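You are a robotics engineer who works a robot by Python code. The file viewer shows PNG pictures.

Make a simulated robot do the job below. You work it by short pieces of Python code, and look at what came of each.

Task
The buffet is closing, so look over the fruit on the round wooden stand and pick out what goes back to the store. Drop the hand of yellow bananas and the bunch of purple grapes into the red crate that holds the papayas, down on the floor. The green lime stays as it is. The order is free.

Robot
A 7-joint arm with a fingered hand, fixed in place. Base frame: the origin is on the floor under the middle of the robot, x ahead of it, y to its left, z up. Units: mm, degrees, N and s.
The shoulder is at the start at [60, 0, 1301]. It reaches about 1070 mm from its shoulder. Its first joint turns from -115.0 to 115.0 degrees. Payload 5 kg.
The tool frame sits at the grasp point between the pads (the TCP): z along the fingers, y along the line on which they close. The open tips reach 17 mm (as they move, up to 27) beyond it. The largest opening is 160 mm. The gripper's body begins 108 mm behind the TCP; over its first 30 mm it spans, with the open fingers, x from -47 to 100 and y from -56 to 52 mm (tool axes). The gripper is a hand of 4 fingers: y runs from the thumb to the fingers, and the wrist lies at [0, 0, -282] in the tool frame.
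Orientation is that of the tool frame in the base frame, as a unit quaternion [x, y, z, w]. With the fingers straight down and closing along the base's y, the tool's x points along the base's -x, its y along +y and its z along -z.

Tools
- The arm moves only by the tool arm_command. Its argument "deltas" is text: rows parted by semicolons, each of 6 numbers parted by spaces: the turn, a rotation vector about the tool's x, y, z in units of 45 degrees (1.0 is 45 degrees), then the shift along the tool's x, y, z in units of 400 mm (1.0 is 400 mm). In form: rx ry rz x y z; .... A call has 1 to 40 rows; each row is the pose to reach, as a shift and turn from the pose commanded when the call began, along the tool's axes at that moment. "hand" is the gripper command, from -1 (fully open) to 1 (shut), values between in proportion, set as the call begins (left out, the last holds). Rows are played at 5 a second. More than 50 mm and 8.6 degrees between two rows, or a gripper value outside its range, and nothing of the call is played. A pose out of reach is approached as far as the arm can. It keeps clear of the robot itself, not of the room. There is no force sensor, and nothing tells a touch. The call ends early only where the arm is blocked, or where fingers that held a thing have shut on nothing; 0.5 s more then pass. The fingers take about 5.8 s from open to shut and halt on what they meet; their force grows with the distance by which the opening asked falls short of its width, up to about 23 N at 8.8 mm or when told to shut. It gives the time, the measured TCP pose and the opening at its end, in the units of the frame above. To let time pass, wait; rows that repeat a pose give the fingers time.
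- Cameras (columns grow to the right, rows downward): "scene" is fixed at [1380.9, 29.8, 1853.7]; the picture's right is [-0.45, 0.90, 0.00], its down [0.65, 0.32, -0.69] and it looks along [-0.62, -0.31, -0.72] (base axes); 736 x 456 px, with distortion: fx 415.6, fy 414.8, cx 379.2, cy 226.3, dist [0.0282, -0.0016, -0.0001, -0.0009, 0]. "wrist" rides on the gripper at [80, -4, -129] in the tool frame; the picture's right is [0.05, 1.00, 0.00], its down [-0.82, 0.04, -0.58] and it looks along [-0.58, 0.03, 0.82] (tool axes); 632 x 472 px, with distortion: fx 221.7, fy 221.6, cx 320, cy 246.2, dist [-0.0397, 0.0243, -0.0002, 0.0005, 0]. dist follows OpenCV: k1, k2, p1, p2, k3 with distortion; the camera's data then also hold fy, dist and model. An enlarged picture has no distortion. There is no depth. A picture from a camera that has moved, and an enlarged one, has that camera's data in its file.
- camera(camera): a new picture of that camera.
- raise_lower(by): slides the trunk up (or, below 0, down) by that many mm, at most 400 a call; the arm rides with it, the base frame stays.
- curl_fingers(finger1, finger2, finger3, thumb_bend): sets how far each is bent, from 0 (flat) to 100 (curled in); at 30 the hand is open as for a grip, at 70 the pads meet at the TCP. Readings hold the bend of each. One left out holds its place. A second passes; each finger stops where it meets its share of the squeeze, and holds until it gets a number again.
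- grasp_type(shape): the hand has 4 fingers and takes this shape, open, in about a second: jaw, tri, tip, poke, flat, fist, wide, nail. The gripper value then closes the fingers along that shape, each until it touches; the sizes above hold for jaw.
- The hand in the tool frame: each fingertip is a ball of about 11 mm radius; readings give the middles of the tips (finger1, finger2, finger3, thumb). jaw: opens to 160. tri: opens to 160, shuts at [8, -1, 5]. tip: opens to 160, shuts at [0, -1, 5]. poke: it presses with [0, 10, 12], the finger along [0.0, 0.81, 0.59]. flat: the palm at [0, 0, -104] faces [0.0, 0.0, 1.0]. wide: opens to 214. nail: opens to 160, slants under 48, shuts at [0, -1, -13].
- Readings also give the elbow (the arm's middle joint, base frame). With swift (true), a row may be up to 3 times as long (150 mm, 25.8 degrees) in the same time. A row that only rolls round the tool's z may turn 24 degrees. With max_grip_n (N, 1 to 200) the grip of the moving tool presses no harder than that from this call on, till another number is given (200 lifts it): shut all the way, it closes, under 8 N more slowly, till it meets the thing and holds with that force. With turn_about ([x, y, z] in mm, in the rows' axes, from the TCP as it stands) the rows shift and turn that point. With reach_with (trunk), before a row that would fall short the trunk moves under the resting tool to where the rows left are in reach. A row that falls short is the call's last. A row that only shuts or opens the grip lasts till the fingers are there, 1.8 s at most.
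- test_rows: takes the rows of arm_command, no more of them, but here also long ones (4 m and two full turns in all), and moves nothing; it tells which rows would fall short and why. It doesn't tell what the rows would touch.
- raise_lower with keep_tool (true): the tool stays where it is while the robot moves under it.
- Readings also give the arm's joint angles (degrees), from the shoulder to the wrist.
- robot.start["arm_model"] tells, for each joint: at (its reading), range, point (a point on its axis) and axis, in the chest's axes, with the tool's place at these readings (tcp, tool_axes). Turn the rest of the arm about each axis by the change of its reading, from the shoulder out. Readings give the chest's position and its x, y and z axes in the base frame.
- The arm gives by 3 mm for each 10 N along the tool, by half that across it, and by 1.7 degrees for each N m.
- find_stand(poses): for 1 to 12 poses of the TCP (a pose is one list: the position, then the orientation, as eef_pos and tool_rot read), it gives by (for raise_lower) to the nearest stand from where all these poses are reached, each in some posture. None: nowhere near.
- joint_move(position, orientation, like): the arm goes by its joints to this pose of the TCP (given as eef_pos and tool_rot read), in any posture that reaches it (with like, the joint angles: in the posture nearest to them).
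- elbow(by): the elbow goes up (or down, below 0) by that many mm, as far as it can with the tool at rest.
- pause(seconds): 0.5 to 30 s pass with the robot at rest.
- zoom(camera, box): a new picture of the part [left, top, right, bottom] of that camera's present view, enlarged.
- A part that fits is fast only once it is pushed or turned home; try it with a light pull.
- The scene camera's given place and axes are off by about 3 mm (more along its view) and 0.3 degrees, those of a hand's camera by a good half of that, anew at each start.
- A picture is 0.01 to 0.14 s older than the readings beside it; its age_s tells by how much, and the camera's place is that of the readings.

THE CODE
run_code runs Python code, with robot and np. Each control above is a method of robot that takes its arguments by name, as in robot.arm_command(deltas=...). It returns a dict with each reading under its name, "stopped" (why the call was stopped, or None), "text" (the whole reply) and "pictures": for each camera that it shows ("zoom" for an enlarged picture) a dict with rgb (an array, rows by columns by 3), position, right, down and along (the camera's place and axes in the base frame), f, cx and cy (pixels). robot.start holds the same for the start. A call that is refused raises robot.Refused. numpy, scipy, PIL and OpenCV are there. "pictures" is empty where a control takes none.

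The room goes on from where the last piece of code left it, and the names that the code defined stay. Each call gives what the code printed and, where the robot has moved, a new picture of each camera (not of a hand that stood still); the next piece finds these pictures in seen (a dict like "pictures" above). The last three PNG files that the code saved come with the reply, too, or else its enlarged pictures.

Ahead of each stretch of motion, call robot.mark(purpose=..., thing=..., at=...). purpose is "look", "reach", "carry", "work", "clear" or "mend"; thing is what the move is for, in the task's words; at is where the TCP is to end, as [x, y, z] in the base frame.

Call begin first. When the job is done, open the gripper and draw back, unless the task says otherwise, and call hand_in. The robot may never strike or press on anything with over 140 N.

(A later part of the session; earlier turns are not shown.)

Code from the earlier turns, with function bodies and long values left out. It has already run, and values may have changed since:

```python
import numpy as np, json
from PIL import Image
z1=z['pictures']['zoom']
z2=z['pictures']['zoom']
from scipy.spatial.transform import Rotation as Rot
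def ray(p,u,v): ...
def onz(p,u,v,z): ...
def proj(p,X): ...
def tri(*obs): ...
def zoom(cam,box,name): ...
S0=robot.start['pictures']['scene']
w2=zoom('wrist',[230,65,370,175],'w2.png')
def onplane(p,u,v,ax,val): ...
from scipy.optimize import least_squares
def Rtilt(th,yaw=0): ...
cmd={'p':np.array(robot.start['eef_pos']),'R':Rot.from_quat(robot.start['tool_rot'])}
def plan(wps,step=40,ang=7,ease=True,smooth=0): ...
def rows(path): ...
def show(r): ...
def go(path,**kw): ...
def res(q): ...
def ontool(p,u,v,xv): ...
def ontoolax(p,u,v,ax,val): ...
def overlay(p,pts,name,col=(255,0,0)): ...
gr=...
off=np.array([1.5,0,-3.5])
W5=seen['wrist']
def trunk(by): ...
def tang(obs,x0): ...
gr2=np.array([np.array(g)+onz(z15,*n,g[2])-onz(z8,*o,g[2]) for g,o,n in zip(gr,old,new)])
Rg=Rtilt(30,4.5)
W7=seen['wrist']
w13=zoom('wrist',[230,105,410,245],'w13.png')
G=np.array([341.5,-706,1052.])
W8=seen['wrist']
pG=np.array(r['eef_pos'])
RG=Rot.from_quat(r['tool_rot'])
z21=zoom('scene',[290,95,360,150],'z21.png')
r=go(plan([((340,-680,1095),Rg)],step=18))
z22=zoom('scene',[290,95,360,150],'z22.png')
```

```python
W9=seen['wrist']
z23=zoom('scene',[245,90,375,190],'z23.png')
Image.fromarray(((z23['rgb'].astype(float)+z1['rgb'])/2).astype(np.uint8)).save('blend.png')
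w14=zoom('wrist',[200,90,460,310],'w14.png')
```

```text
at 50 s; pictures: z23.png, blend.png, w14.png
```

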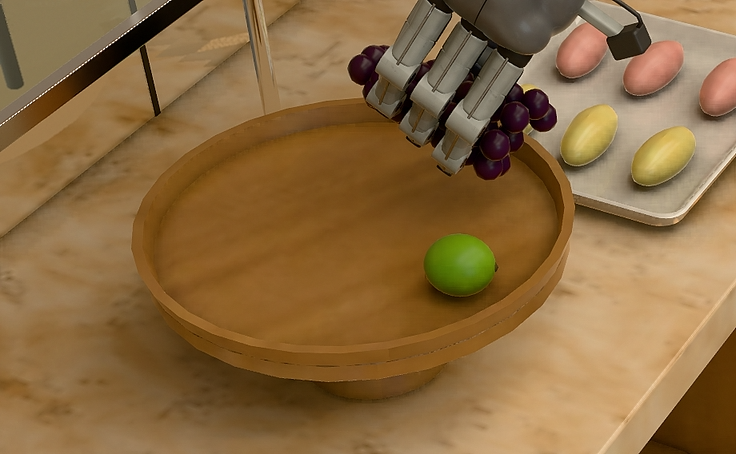

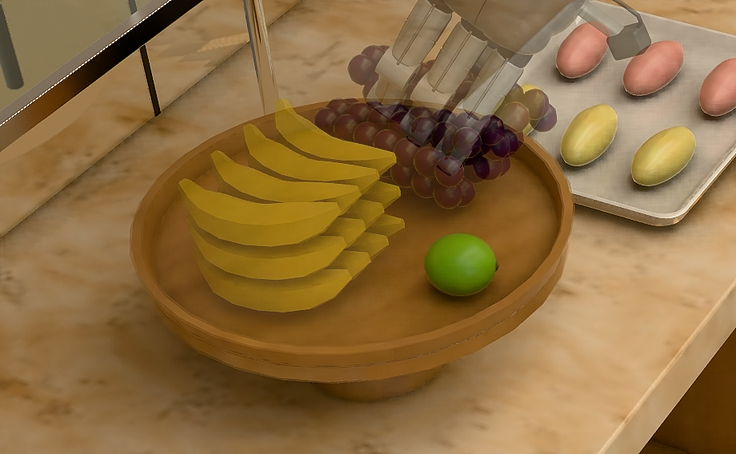

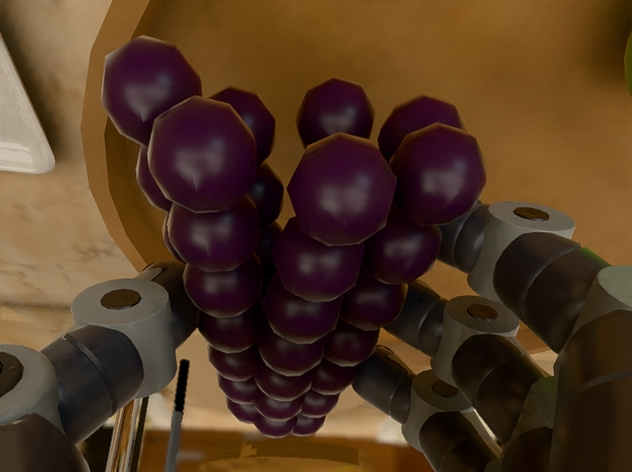

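```python
M=np.array(gr)-np.array([351,-710,1056.5])
def fitpose(obs,x0):
    def res(q):
        R=Rot.from_rotvec(q[3:6]);out=[]
        for p,i,uv,sc in obs:
            X=R.apply(M[i])+q[:3]+(np.array([1.5,1.5,4]) if sc else 0)
            o,d=ray(p,*uv);e=X-o;out+=list((e-d*(e@d))*(0.5 if sc else 1))
        return out
    s=least_squares(res,x0);return s.x[:3],Rot.from_rotvec(s.x[3:6]),np.abs(s.fun).max()
o8=[(W8,i,uv,0) for i,uv in [(0,(249,171)),(1,(275,211)),(2,(340,228)),(3,(386,211)),(4,(382,181)),(5,(340,166)),(6,(291,170))]]+[(z21,7,(178,173),1),(z21,0,(502,205),1),(z21,4,(406,299),1)]
p8,R8,e=fitpose(o8,[340,-708,1052,0,0,0]);print(p8.round(1),R8.as_rotvec(degrees=True).round(1),e,'in tool',RG.inv().apply(p8-pG).round(1))
o9=[(w14,i,uv,0) for i,uv in [(0,(152,90)),(1,(203,154)),(2,(342,189)),(3,(438,175)),(5,(336,115))]]+[(z22,i,uv,1) for i,uv in [(7,(232,84)),(0,(563,173)),(1,(548,148)),(2,(511,171)),(3,(475,222)),(4,(463,261))]]
pt=np.array(r['eef_pos']);Rt=Rot.from_quat(r['tool_rot'])
p9,R9,e=fitpose(o9,[340,-680,1095,0,0,0]);print(p9.round(1),R9.as_rotvec(degrees=True).round(1),e,'in tool',Rt.inv().apply(p9-pt).round(1))
print('tips in bunch frame',R9.inv().apply(Rt.apply(r['fingertips'])+pt-p9).round(1))
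c=robot.camera(camera='wrist');print(c['text']);print(np.abs(c['pictures']['wrist']['rgb'].astype(float)-W9['rgb']).mean())
```

```text
[ 339.9 -711.5 1052.2] [-0.3  0.1  2.8] 1.1904928011907145 in tool [-3.  -0.2  1.1]
[ 339.1 -680.2 1088.6] [-12.4  -0.1   3.7] 0.9081279344615254 in tool [ 3.1 -0.3  5.7]
tips in bunch frame [[ 41.4  26.1  -8.2]
 [ 36.7  -3.1   1.6]
 [ 32.6 -31.2  10. ]
 [-41.6  -2.4   2.3]]
taken
1.9672403543588644
at 50 s; pictures: none, as the robot has not moved
```

```python
ii=np.arange(49);a=np.pi-ii*0.9;k=1-ii/48*0.5
GS=np.c_[34.6*k*np.cos(a),61.4-2.8*ii,22.8*k*np.sin(a)]
GT=Rt.inv().apply(R9.apply(GS)+p9-pt)
def seg(a,b,rad,n=4): return [np.r_[np.array(a)*(1-t)+np.array(b)*t,rad] for t in np.linspace(0,1,n)]
H=[]
for x in (-30,0,30): H+=seg((x,58,7),(x,72,-20),14)+seg((x,72,-20),(x,72,-58),15)+seg((x,72,-58),(x,42,-104),14)
H+=seg((0,-60,4),(0,-73,-18),14)+seg((0,-73,-18),(0,-75,-56),15)+seg((0,-75,-56),(0,-42,-104),14)
for x in (-18,18):
    for y in (-22,22): H.append(np.array([x,y,-136,35]))
H+=seg((45,0,-135),(85,0,-131),20)+seg((0,0,-170),(0,0,-230),42)+[np.array([0,0,-282,62]),np.array([-58,0,-140,20])]
H=np.array(H)
def sdbox(P,lo,hi):
    c=(np.array(lo)+hi)/2;h=(np.array(hi)-lo)/2;q=np.abs(P-c)-h
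    return np.linalg.norm(np.maximum(q,0),axis=1)+np.minimum(q.max(1),0)
PAP=np.array([[x,y0+(x-543)*sl,56,rad] for y0,sl in((-362,.05),(-247,0),(-133,.07)) for x,rad in((484,26),(505,36),(530,43.5),(555,46),(575,44.5),(592,36))])
def env(P):
    d=[(np.linalg.norm(P[:,None]-PAP[None,:,:3],axis=2)-PAP[:,3]).min(1),P[:,2]-10,
       sdbox(P,(376,-452,0),(385,-44,177)),sdbox(P,(699,-452,0),(708,-44,177)),sdbox(P,(376,-452,0),(708,-443,177)),sdbox(P,(376,-53,0),(708,-44,177)),
       sdbox(P,(486,-368,90),(620,-285,180)),sdbox(P,(497,-290,90),(609,-262,180)),sdbox(P,(508,-270,100),(598,-241,180))]
    return np.min(d,0)
out=[]
for yaw in (-45,-20,0,20,45,70,90,-70,-90):
  for th in (10,20,30,42):
    R=Rtilt(th,yaw);g=R.apply(GT);h=R.apply(H[:,:3])
    for x in range(420,680,15):
      for y in range(-230,-80,12):
        z=230.
        if (env(h+[x,y,z])-H[:,3]).min()<10: continue
        for it in range(25):
            dg=(env(g+[x,y,z])-11).min()-3;dh=(env(h+[x,y,z])-H[:,3]).min()-10
            m=min(dg,dh)
            if m<0.7: break
            z-=max(m,1.5)
        out.append((round(z+g[:,2].mean()),yaw,th,x,y,round(z),round(dg+3),round(dh+10)))
out.sort()
for o in out[:15]: print(o)
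print()
for o in [o for o in out if o[7]>=14 and o[6]<=4][:25]: print(o)
```

```text
(111, 90, 20, 465, -194, 117, 6, 13)
(111, 90, 20, 465, -182, 117, 6, 13)
(113, 90, 20, 465, -170, 119, 4, 13)
(113, 90, 30, 480, -170, 118, 6, 10)
(115, 90, 10, 465, -194, 121, 4, 15)
(115, 90, 20, 480, -170, 121, 2, 15)
(116, 70, 20, 480, -170, 122, 7, 10)
(117, 90, 10, 465, -182, 124, 3, 17)
(117, 90, 30, 480, -158, 122, 3, 12)
(118, 70, 10, 480, -170, 125, 5, 10)
(118, 70, 20, 480, -182, 124, 7, 10)
(118, 70, 30, 480, -170, 123, 9, 10)
(119, 90, 20, 465, -158, 125, 3, 13)
(120, -45, 10, 465, -146, 127, 4, 10)
(120, 70, 10, 495, -170, 127, 5, 10)

(115, 90, 10, 465, -194, 121, 4, 15)
(115, 90, 20, 480, -170, 121, 2, 15)
(117, 90, 10, 465, -182, 124, 3, 17)
(121, 90, 20, 480, -158, 127, 3, 18)
(123, 70, 10, 480, -182, 130, 3, 15)
(124, 90, 10, 465, -170, 131, 3, 25)
(127, 70, 10, 495, -182, 133, 4, 14)
(128, -45, 10, 585, -146, 134, 3, 17)
(128, -20, 10, 585, -146, 134, 3, 17)
(129, 0, 10, 585, -146, 136, 3, 20)
(129, 0, 10, 585, -134, 136, 3, 19)
(129, 20, 10, 525, -146, 136, 3, 15)
(129, 90, 10, 465, -158, 136, 3, 18)
(130, -20, 10, 525, -158, 136, 3, 14)
(130, -20, 10, 555, -158, 137, 3, 20)
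(130, -20, 10, 570, -158, 137, 3, 21)
(130, -20, 10, 585, -158, 137, 3, 19)
(130, -20, 20, 585, -146, 136, 3, 15)
(130, 20, 10, 540, -146, 137, 3, 18)
(130, 20, 10, 570, -146, 137, 3, 18)
(130, 20, 10, 585, -146, 137, 3, 18)
(130, 90, 10, 480, -158, 137, 3, 18)
(131, -20, 10, 540, -158, 138, 3, 19)
(131, -20, 10, 570, -146, 137, 3, 22)
(131, 0, 10, 525, -134, 137, 3, 16)
at 50 s; pictures: none, as the robot has not moved
```

```python
Rp=Rtilt(17,90)
pa=plan([((350,-625,1130),Rtilt(30,8)),((450,-330,1125),Rtilt(21,64)),((470,-184,1030),Rp)],step=36,ang=7,smooth=1.5)
t=robot.test_rows(deltas=rows(pa+[(np.array([470,-184,120+730.]),Rp)]))['text'];print(len(pa),t)
if t.startswith('every row'):
    robot.mark(purpose='carry',thing='bunch of purple grapes',at=[470,-184,121])
    r=go(pa)
```

```text
18 every row is in reach
fingertips at the last pose, as now bent (base frame): [[442.0, -144.0, 835.0], [470.0, -149.0, 845.0], [499.0, -153.0, 854.0], [470.0, -227.0, 847.0]]
{'stopped': None, 'clock': 54.2, 'eef_pos': [468.3, -184.9, 1030.3], 'tool_rot': [-0.001, 0.989, 0.002, 0.147], 'finger_gap': 55.1, 'shape': 'jaw', 'bend': [55.0, 57.0, 60.0, 55.0], 'fingertips': [[30.1, 41.3, 6.0], [-0.6, 36.3, 5.5], [-29.9, 32.0, 6.0], [0.5, -41.9, 3.8]], 'joint angles': [56.0, 24.8, 28.8, 134.3, -20.2, 11.0, -107.0], 'elbow': [183.5, -148.5, 1635.8], "joints allow a turn about the tool's z of": [360.0, -110.0], 'trunk travel left (down, up)': [-910.0, 80.0], 'chest position': [-0.5, -0.3, 1300.7]}
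at 54 s; pictures: scene, wrist
```

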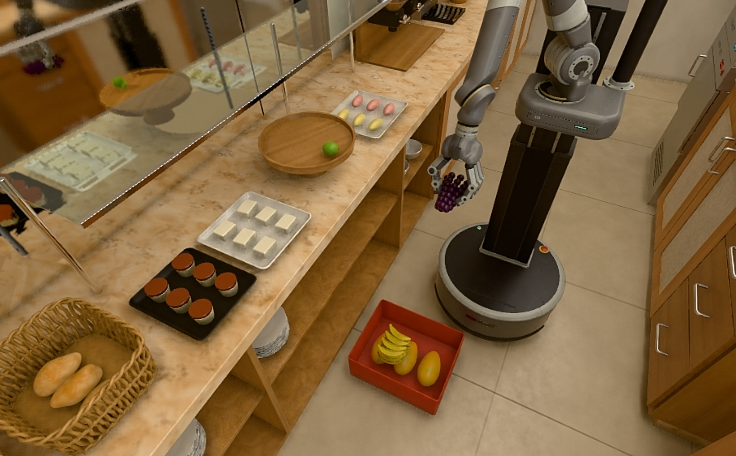

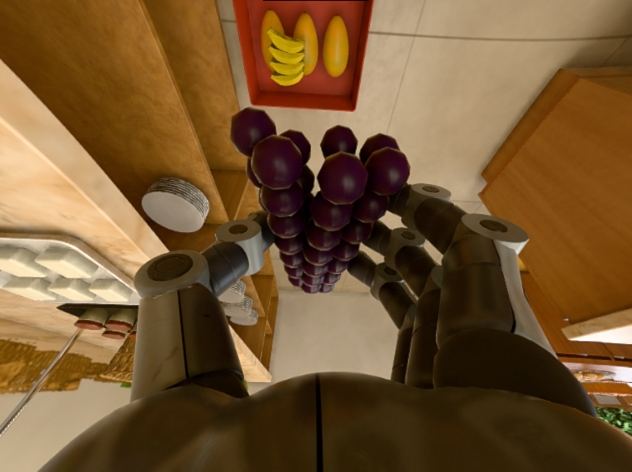

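```python
robot.mark(purpose='carry',thing='bunch of purple grapes',at=[470,-184,121])
r=trunk(-400)
if r['stopped'] is None and r['finger_gap']>45: r=trunk(-400)
z24=zoom('scene',[330,270,500,425],'z24.png')
```

```text
{'stopped': None, 'clock': 59.4, 'eef_pos': [468.8, -184.6, 632.6], 'tool_rot': [0.0, 0.989, 0.003, 0.147], 'finger_gap': 55.1, 'shape': 'jaw', 'bend': [55.0, 57.0, 60.0, 55.0], 'fingertips': [[30.1, 41.3, 6.0], [-0.6, 36.3, 5.5], [-29.9, 32.0, 6.0], [0.5, -41.9, 3.8]], 'joint angles': [55.7, 24.5, 28.3, 134.2, -17.7, 11.2, -109.5], 'elbow': [180.8, -148.4, 1239.0], 'trunk travel left (down, up)': [-510.0, 480.0], 'chest position': [-0.1, 0.3, 900.3]}
{'stopped': None, 'clock': 64.6, 'eef_pos': [468.9, -184.0, 232.3], 'tool_rot': [-0.001, 0.989, 0.003, 0.147], 'finger_gap': 54.7, 'shape': 'jaw', 'bend': [55.0, 57.0, 59.0, 55.0], 'fingertips': [[30.9, 40.5, 5.9], [-0.2, 37.0, 6.9], [-29.9, 32.0, 6.0], [0.5, -41.9, 3.8]], 'joint angles': [55.6, 24.6, 28.1, 134.2, -17.6, 11.1, -109.6], 'elbow': [183.9, -150.9, 840.9], 'trunk travel left (down, up)': [-110.0, 880.0], 'chest position': [-0.3, 0.2, 501.6]}
at 65 s; pictures: scene, wrist, z24.png
```

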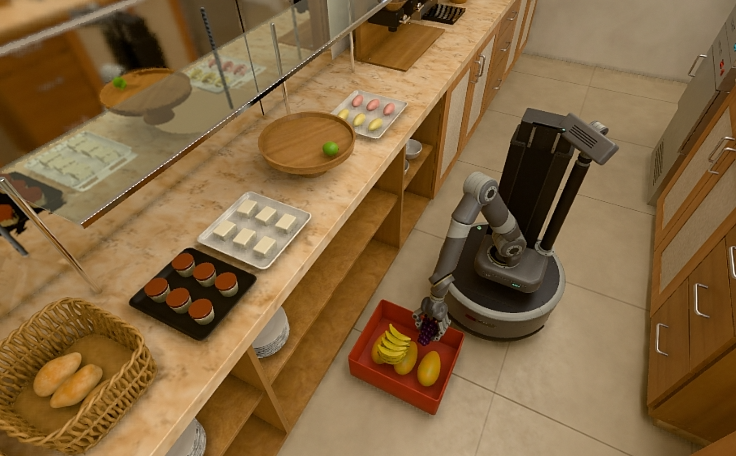

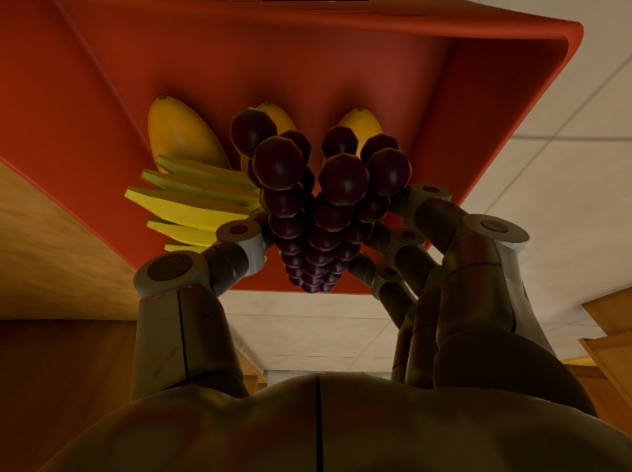

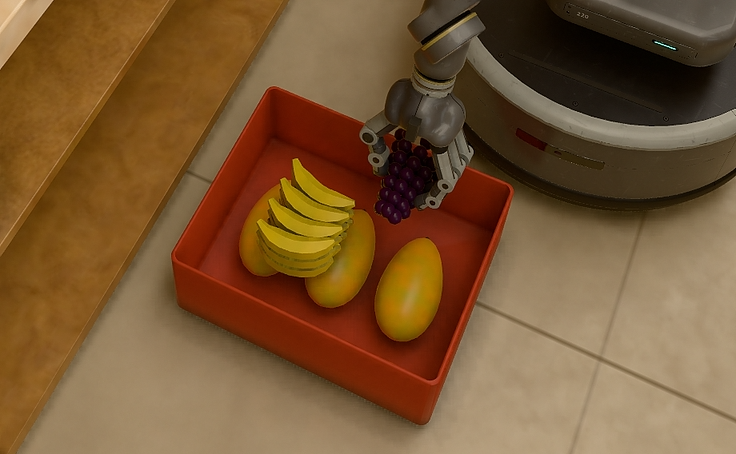

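```python
W10=seen['wrist']
print('rim corner',tri((W10,580,26),(w2,508,98),(z2,544,157)))
print('stems',tri((W10,162,97),(w2,222,166)),tri((W10,267,102),(w2,322,173)),tri((W10,360,108),(w2,412,178)))
print('banana far tip',tri((W10,126,192),(z24,295,160)),'near tip',onz(z24,353,203,179).round())
for P in ([470,-186,200],[470,-186,160],[470,-186,124],[470,-186,118],[474,-186,122]):
    print(P,'hand',round((env(Rp.apply(H[:,:3])+P)-H[:,3]).min()),'grapes',round((env(Rp.apply(GT)+P)-11).min()),'min x',round((Rp.apply(GT)+P)[:,0].min()-11))
pa=plan([((473,-186,120),Rp)],step=26)
print(robot.test_rows(deltas=rows(pa))['text'],cmd['p'])
```

```text
rim corner (array([372.5, -46.8, 162. ]), [4.5, 6.0, 4.9])
stems (array([ 456.9, -368.4,   46. ]), [1.4, 1.4]) (array([ 458.9, -250.1,   36. ]), [1.9, 1.9]) (array([ 459.7, -139.1,   32.9]), [0.3, 0.3])
banana far tip (array([ 484.7, -358.9,  178.2]), [2.1, 2.1]) near tip [ 511. -251.  179.]
[470, -186, 200] hand 20 grapes 17 min x 396
[470, -186, 160] hand 16 grapes 11 min x 396
[470, -186, 124] hand 16 grapes 11 min x 396
[470, -186, 118] hand 13 grapes 7 min x 396
[474, -186, 122] hand 13 grapes 9 min x 400
every row is in reach
fingertips at the last pose, as now bent (base frame): [[445.0, -146.0, 106.0], [474.0, -150.0, 114.0], [502.0, -155.0, 124.0], [473.0, -229.0, 117.0]] [ 470. -184.  230.]
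at 65 s; pictures: scene, wrist
```

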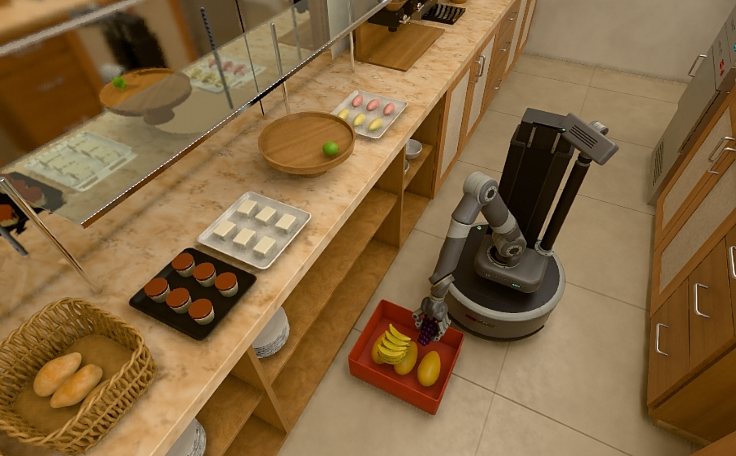

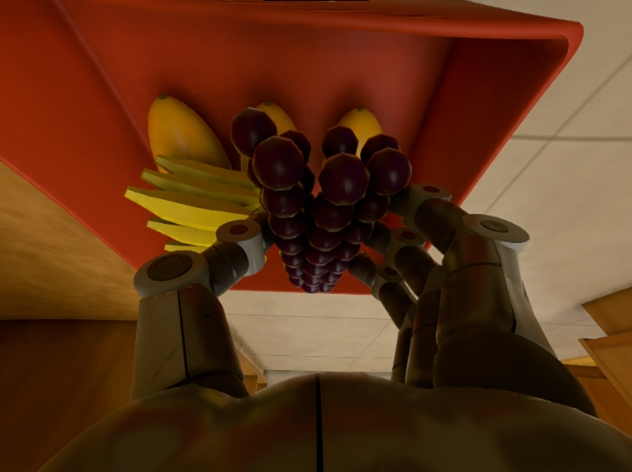

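```python
robot.mark(purpose='carry',thing='bunch of purple grapes',at=[473,-186,118])
r=go(plan([((473,-186,118),Rp)],step=26))
z25=zoom('scene',[350,290,480,410],'z25.png')
```

```text
{'stopped': None, 'clock': 66.4, 'eef_pos': [472.0, -186.9, 118.8], 'tool_rot': [0.0, 0.989, 0.0, 0.149], 'finger_gap': 55.0, 'shape': 'jaw', 'bend': [55.0, 57.0, 59.0, 55.0], 'fingertips': [[30.9, 40.5, 5.9], [-0.2, 37.0, 6.9], [-29.9, 32.0, 6.0], [0.5, -41.9, 3.8]], 'joint angles': [40.1, 40.9, 11.0, 131.1, -16.8, -7.4, -102.0], 'elbow': [281.3, -175.6, 764.8], "joints allow a turn about the tool's z of": [360.0, -210.0], 'trunk travel left (down, up)': [-110.0, 880.0], 'chest position': [-0.4, 0.2, 501.6]}
at 66 s; pictures: scene, wrist, z25.png
```

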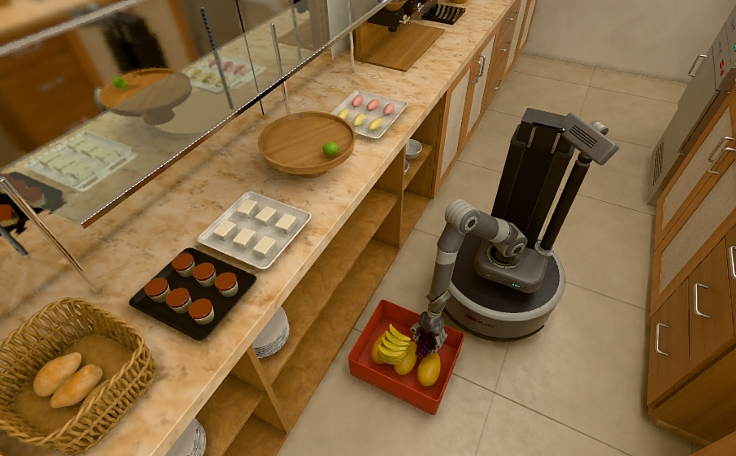

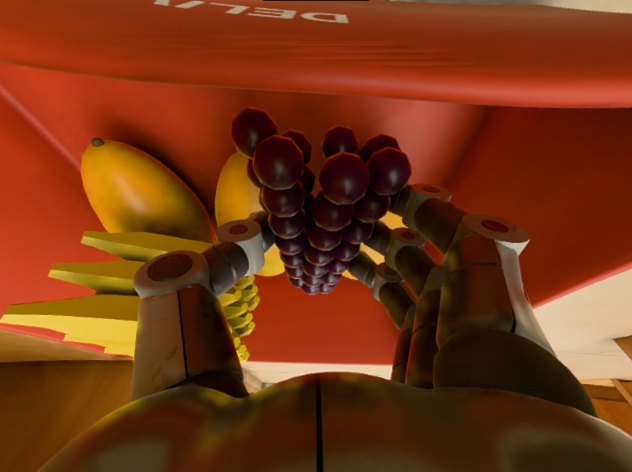

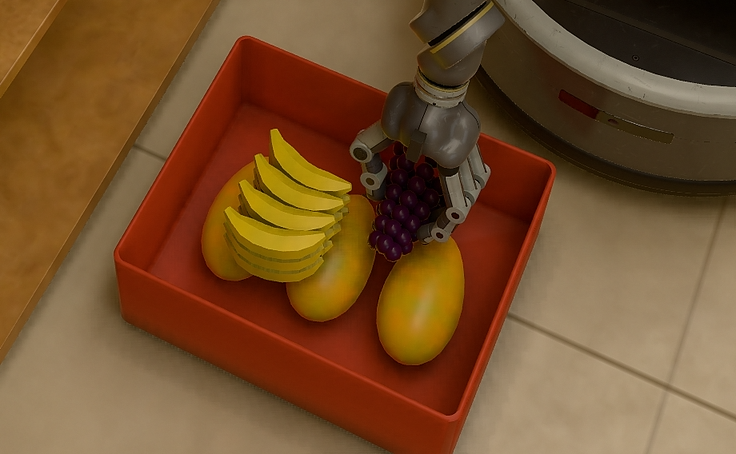

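```python
robot.mark(purpose='clear',thing='bunch of purple grapes',at=[473,-186,118])
r=go([(cmd['p'],cmd['R'])],hand=-0.25)
z26=zoom('scene',[350,290,480,410],'z26.png')
```

```text
{'stopped': None, 'clock': 67.7, 'eef_pos': [472.0, -186.9, 118.7], 'tool_rot': [0.0, 0.989, 0.0, 0.148], 'finger_gap': 97.5, 'shape': 'jaw', 'bend': [45.0, 45.0, 45.0, 46.0], 'fingertips': [[30.0, 61.5, 6.1], [0.4, 59.7, 6.5], [-30.4, 59.8, 7.0], [0.1, -61.8, 3.6]], 'joint angles': [40.0, 40.9, 10.9, 131.1, -16.9, -7.2, -102.1], 'elbow': [281.3, -175.6, 764.8], "joints allow a turn about the tool's z of": [360.0, -210.0], 'trunk travel left (down, up)': [-110.0, 880.0], 'chest position': [-0.4, 0.2, 501.6]}
at 68 s; pictures: scene, wrist, z26.png
```

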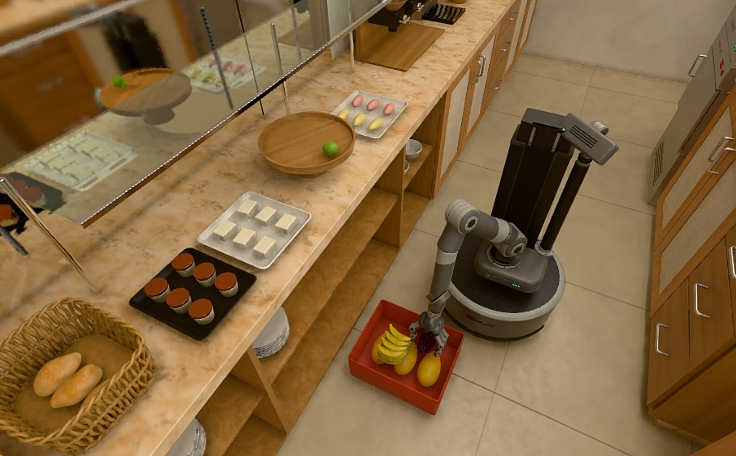

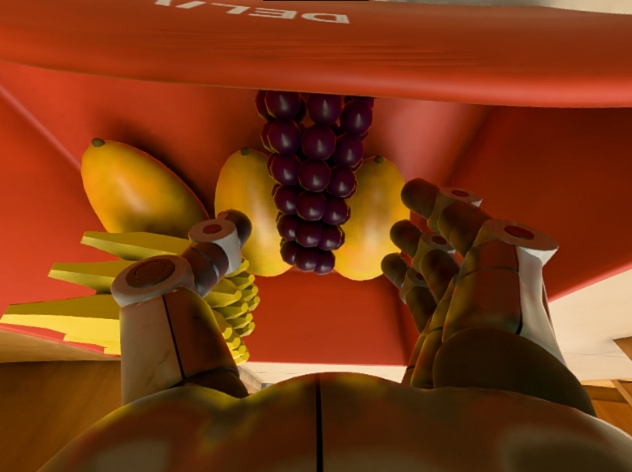

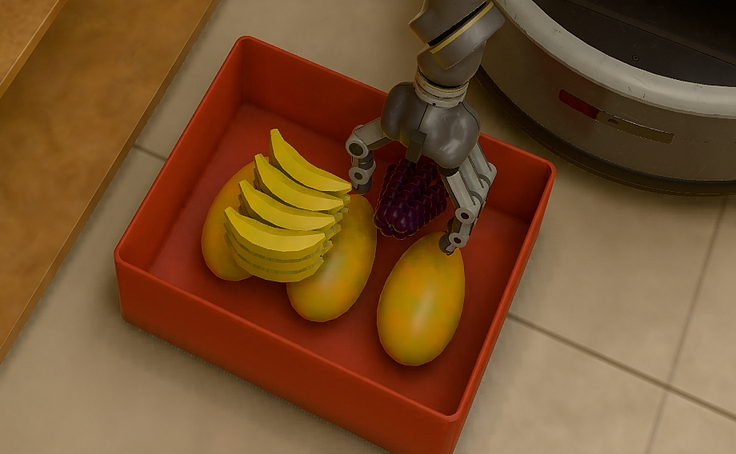

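```python
pa=plan([((470,-184,240),Rp),((480,-170,450),Rp)],step=40,smooth=1)
t=robot.test_rows(deltas=rows(pa))['text'];print(t)
if t.startswith('every row'):
    robot.mark(purpose='clear',thing='bunch of purple grapes',at=[480,-170,450])
    r=go(pa,hand=-1)
z27=zoom('scene',[330,285,490,425],'z27.png')
z28=zoom('scene',[245,90,375,190],'z28.png')
Sf=robot.camera(camera='scene')['pictures']['scene']
Image.fromarray(np.clip(np.abs(Sf['rgb'].astype(int)-S0['rgb'])*3,0,255).astype(np.uint8)).save('diff.png')
```

```text
every row is in reach
fingertips at the last pose, as now bent (base frame): [[452.0, -110.0, 436.0], [481.0, -111.0, 445.0], [510.0, -111.0, 453.0], [480.0, -233.0, 447.0]]
{'stopped': None, 'clock': 70.4, 'eef_pos': [479.4, -170.0, 451.2], 'tool_rot': [-0.001, 0.989, 0.0, 0.148], 'finger_gap': 159.8, 'shape': 'jaw', 'bend': [30.0, 30.0, 30.0, 30.0], 'fingertips': [[30.1, 89.9, 6.4], [0.5, 91.7, 6.2], [-30.0, 89.9, 5.8], [0.2, -93.0, 4.1]], 'joint angles': [82.8, -4.9, 53.7, 123.9, 3.2, 52.7, -143.4], 'elbow': [91.2, 13.6, 887.8], "joints allow a turn about the tool's z of": [330.0, -30.0], 'trunk travel left (down, up)': [-110.0, 880.0], 'chest position': [-0.4, 0.2, 501.6]}
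at 70 s; pictures: scene, wrist, z27.png, z28.png, diff.png
```

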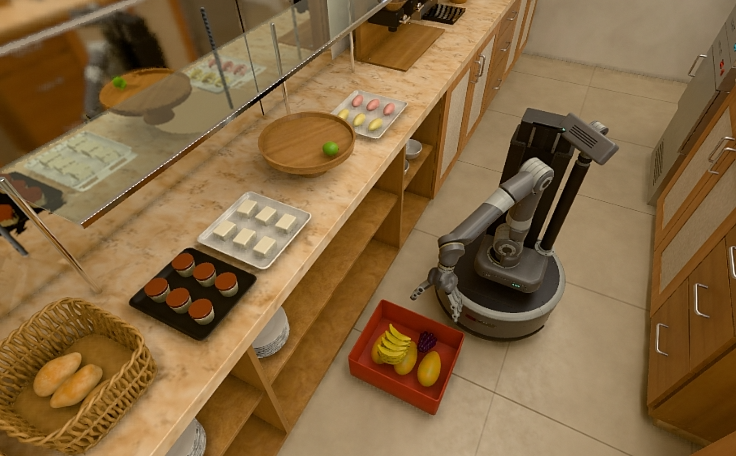

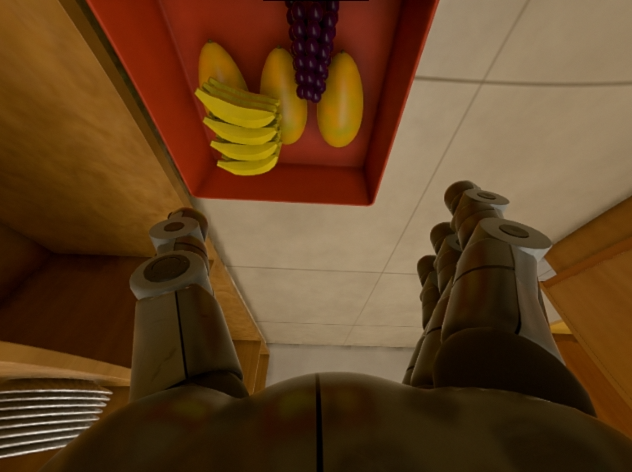

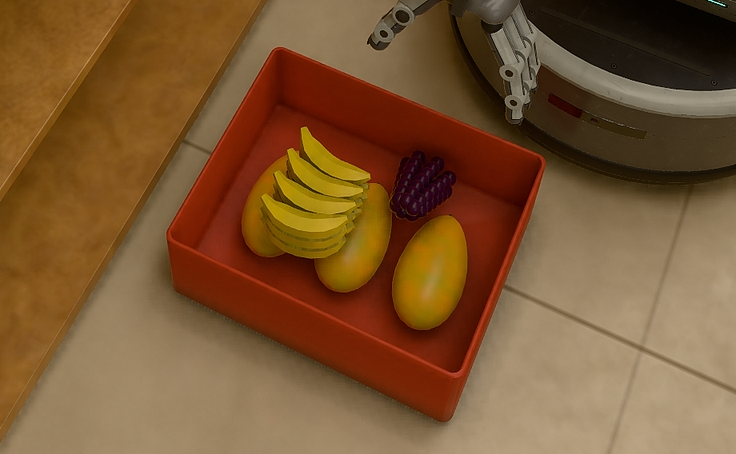

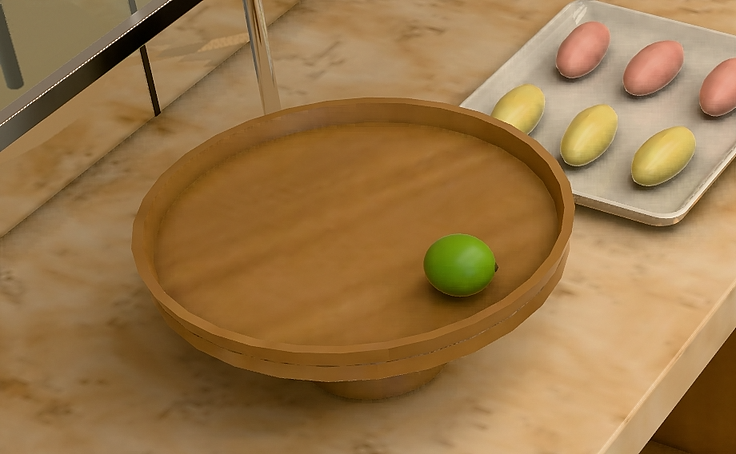

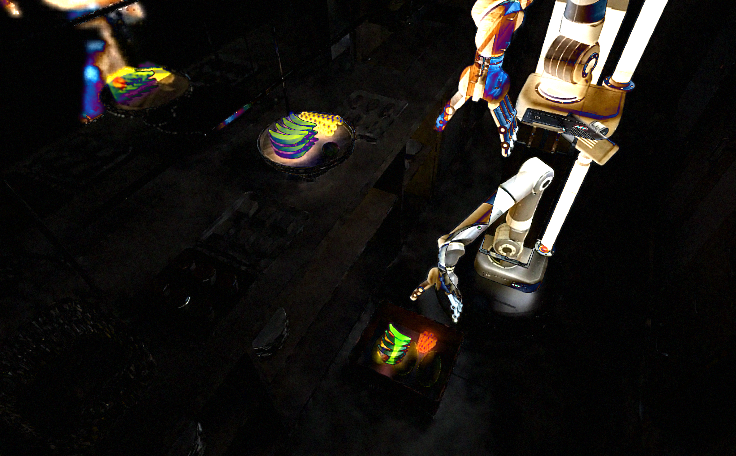

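Request:
hand_in()

```text
Handed in.
```

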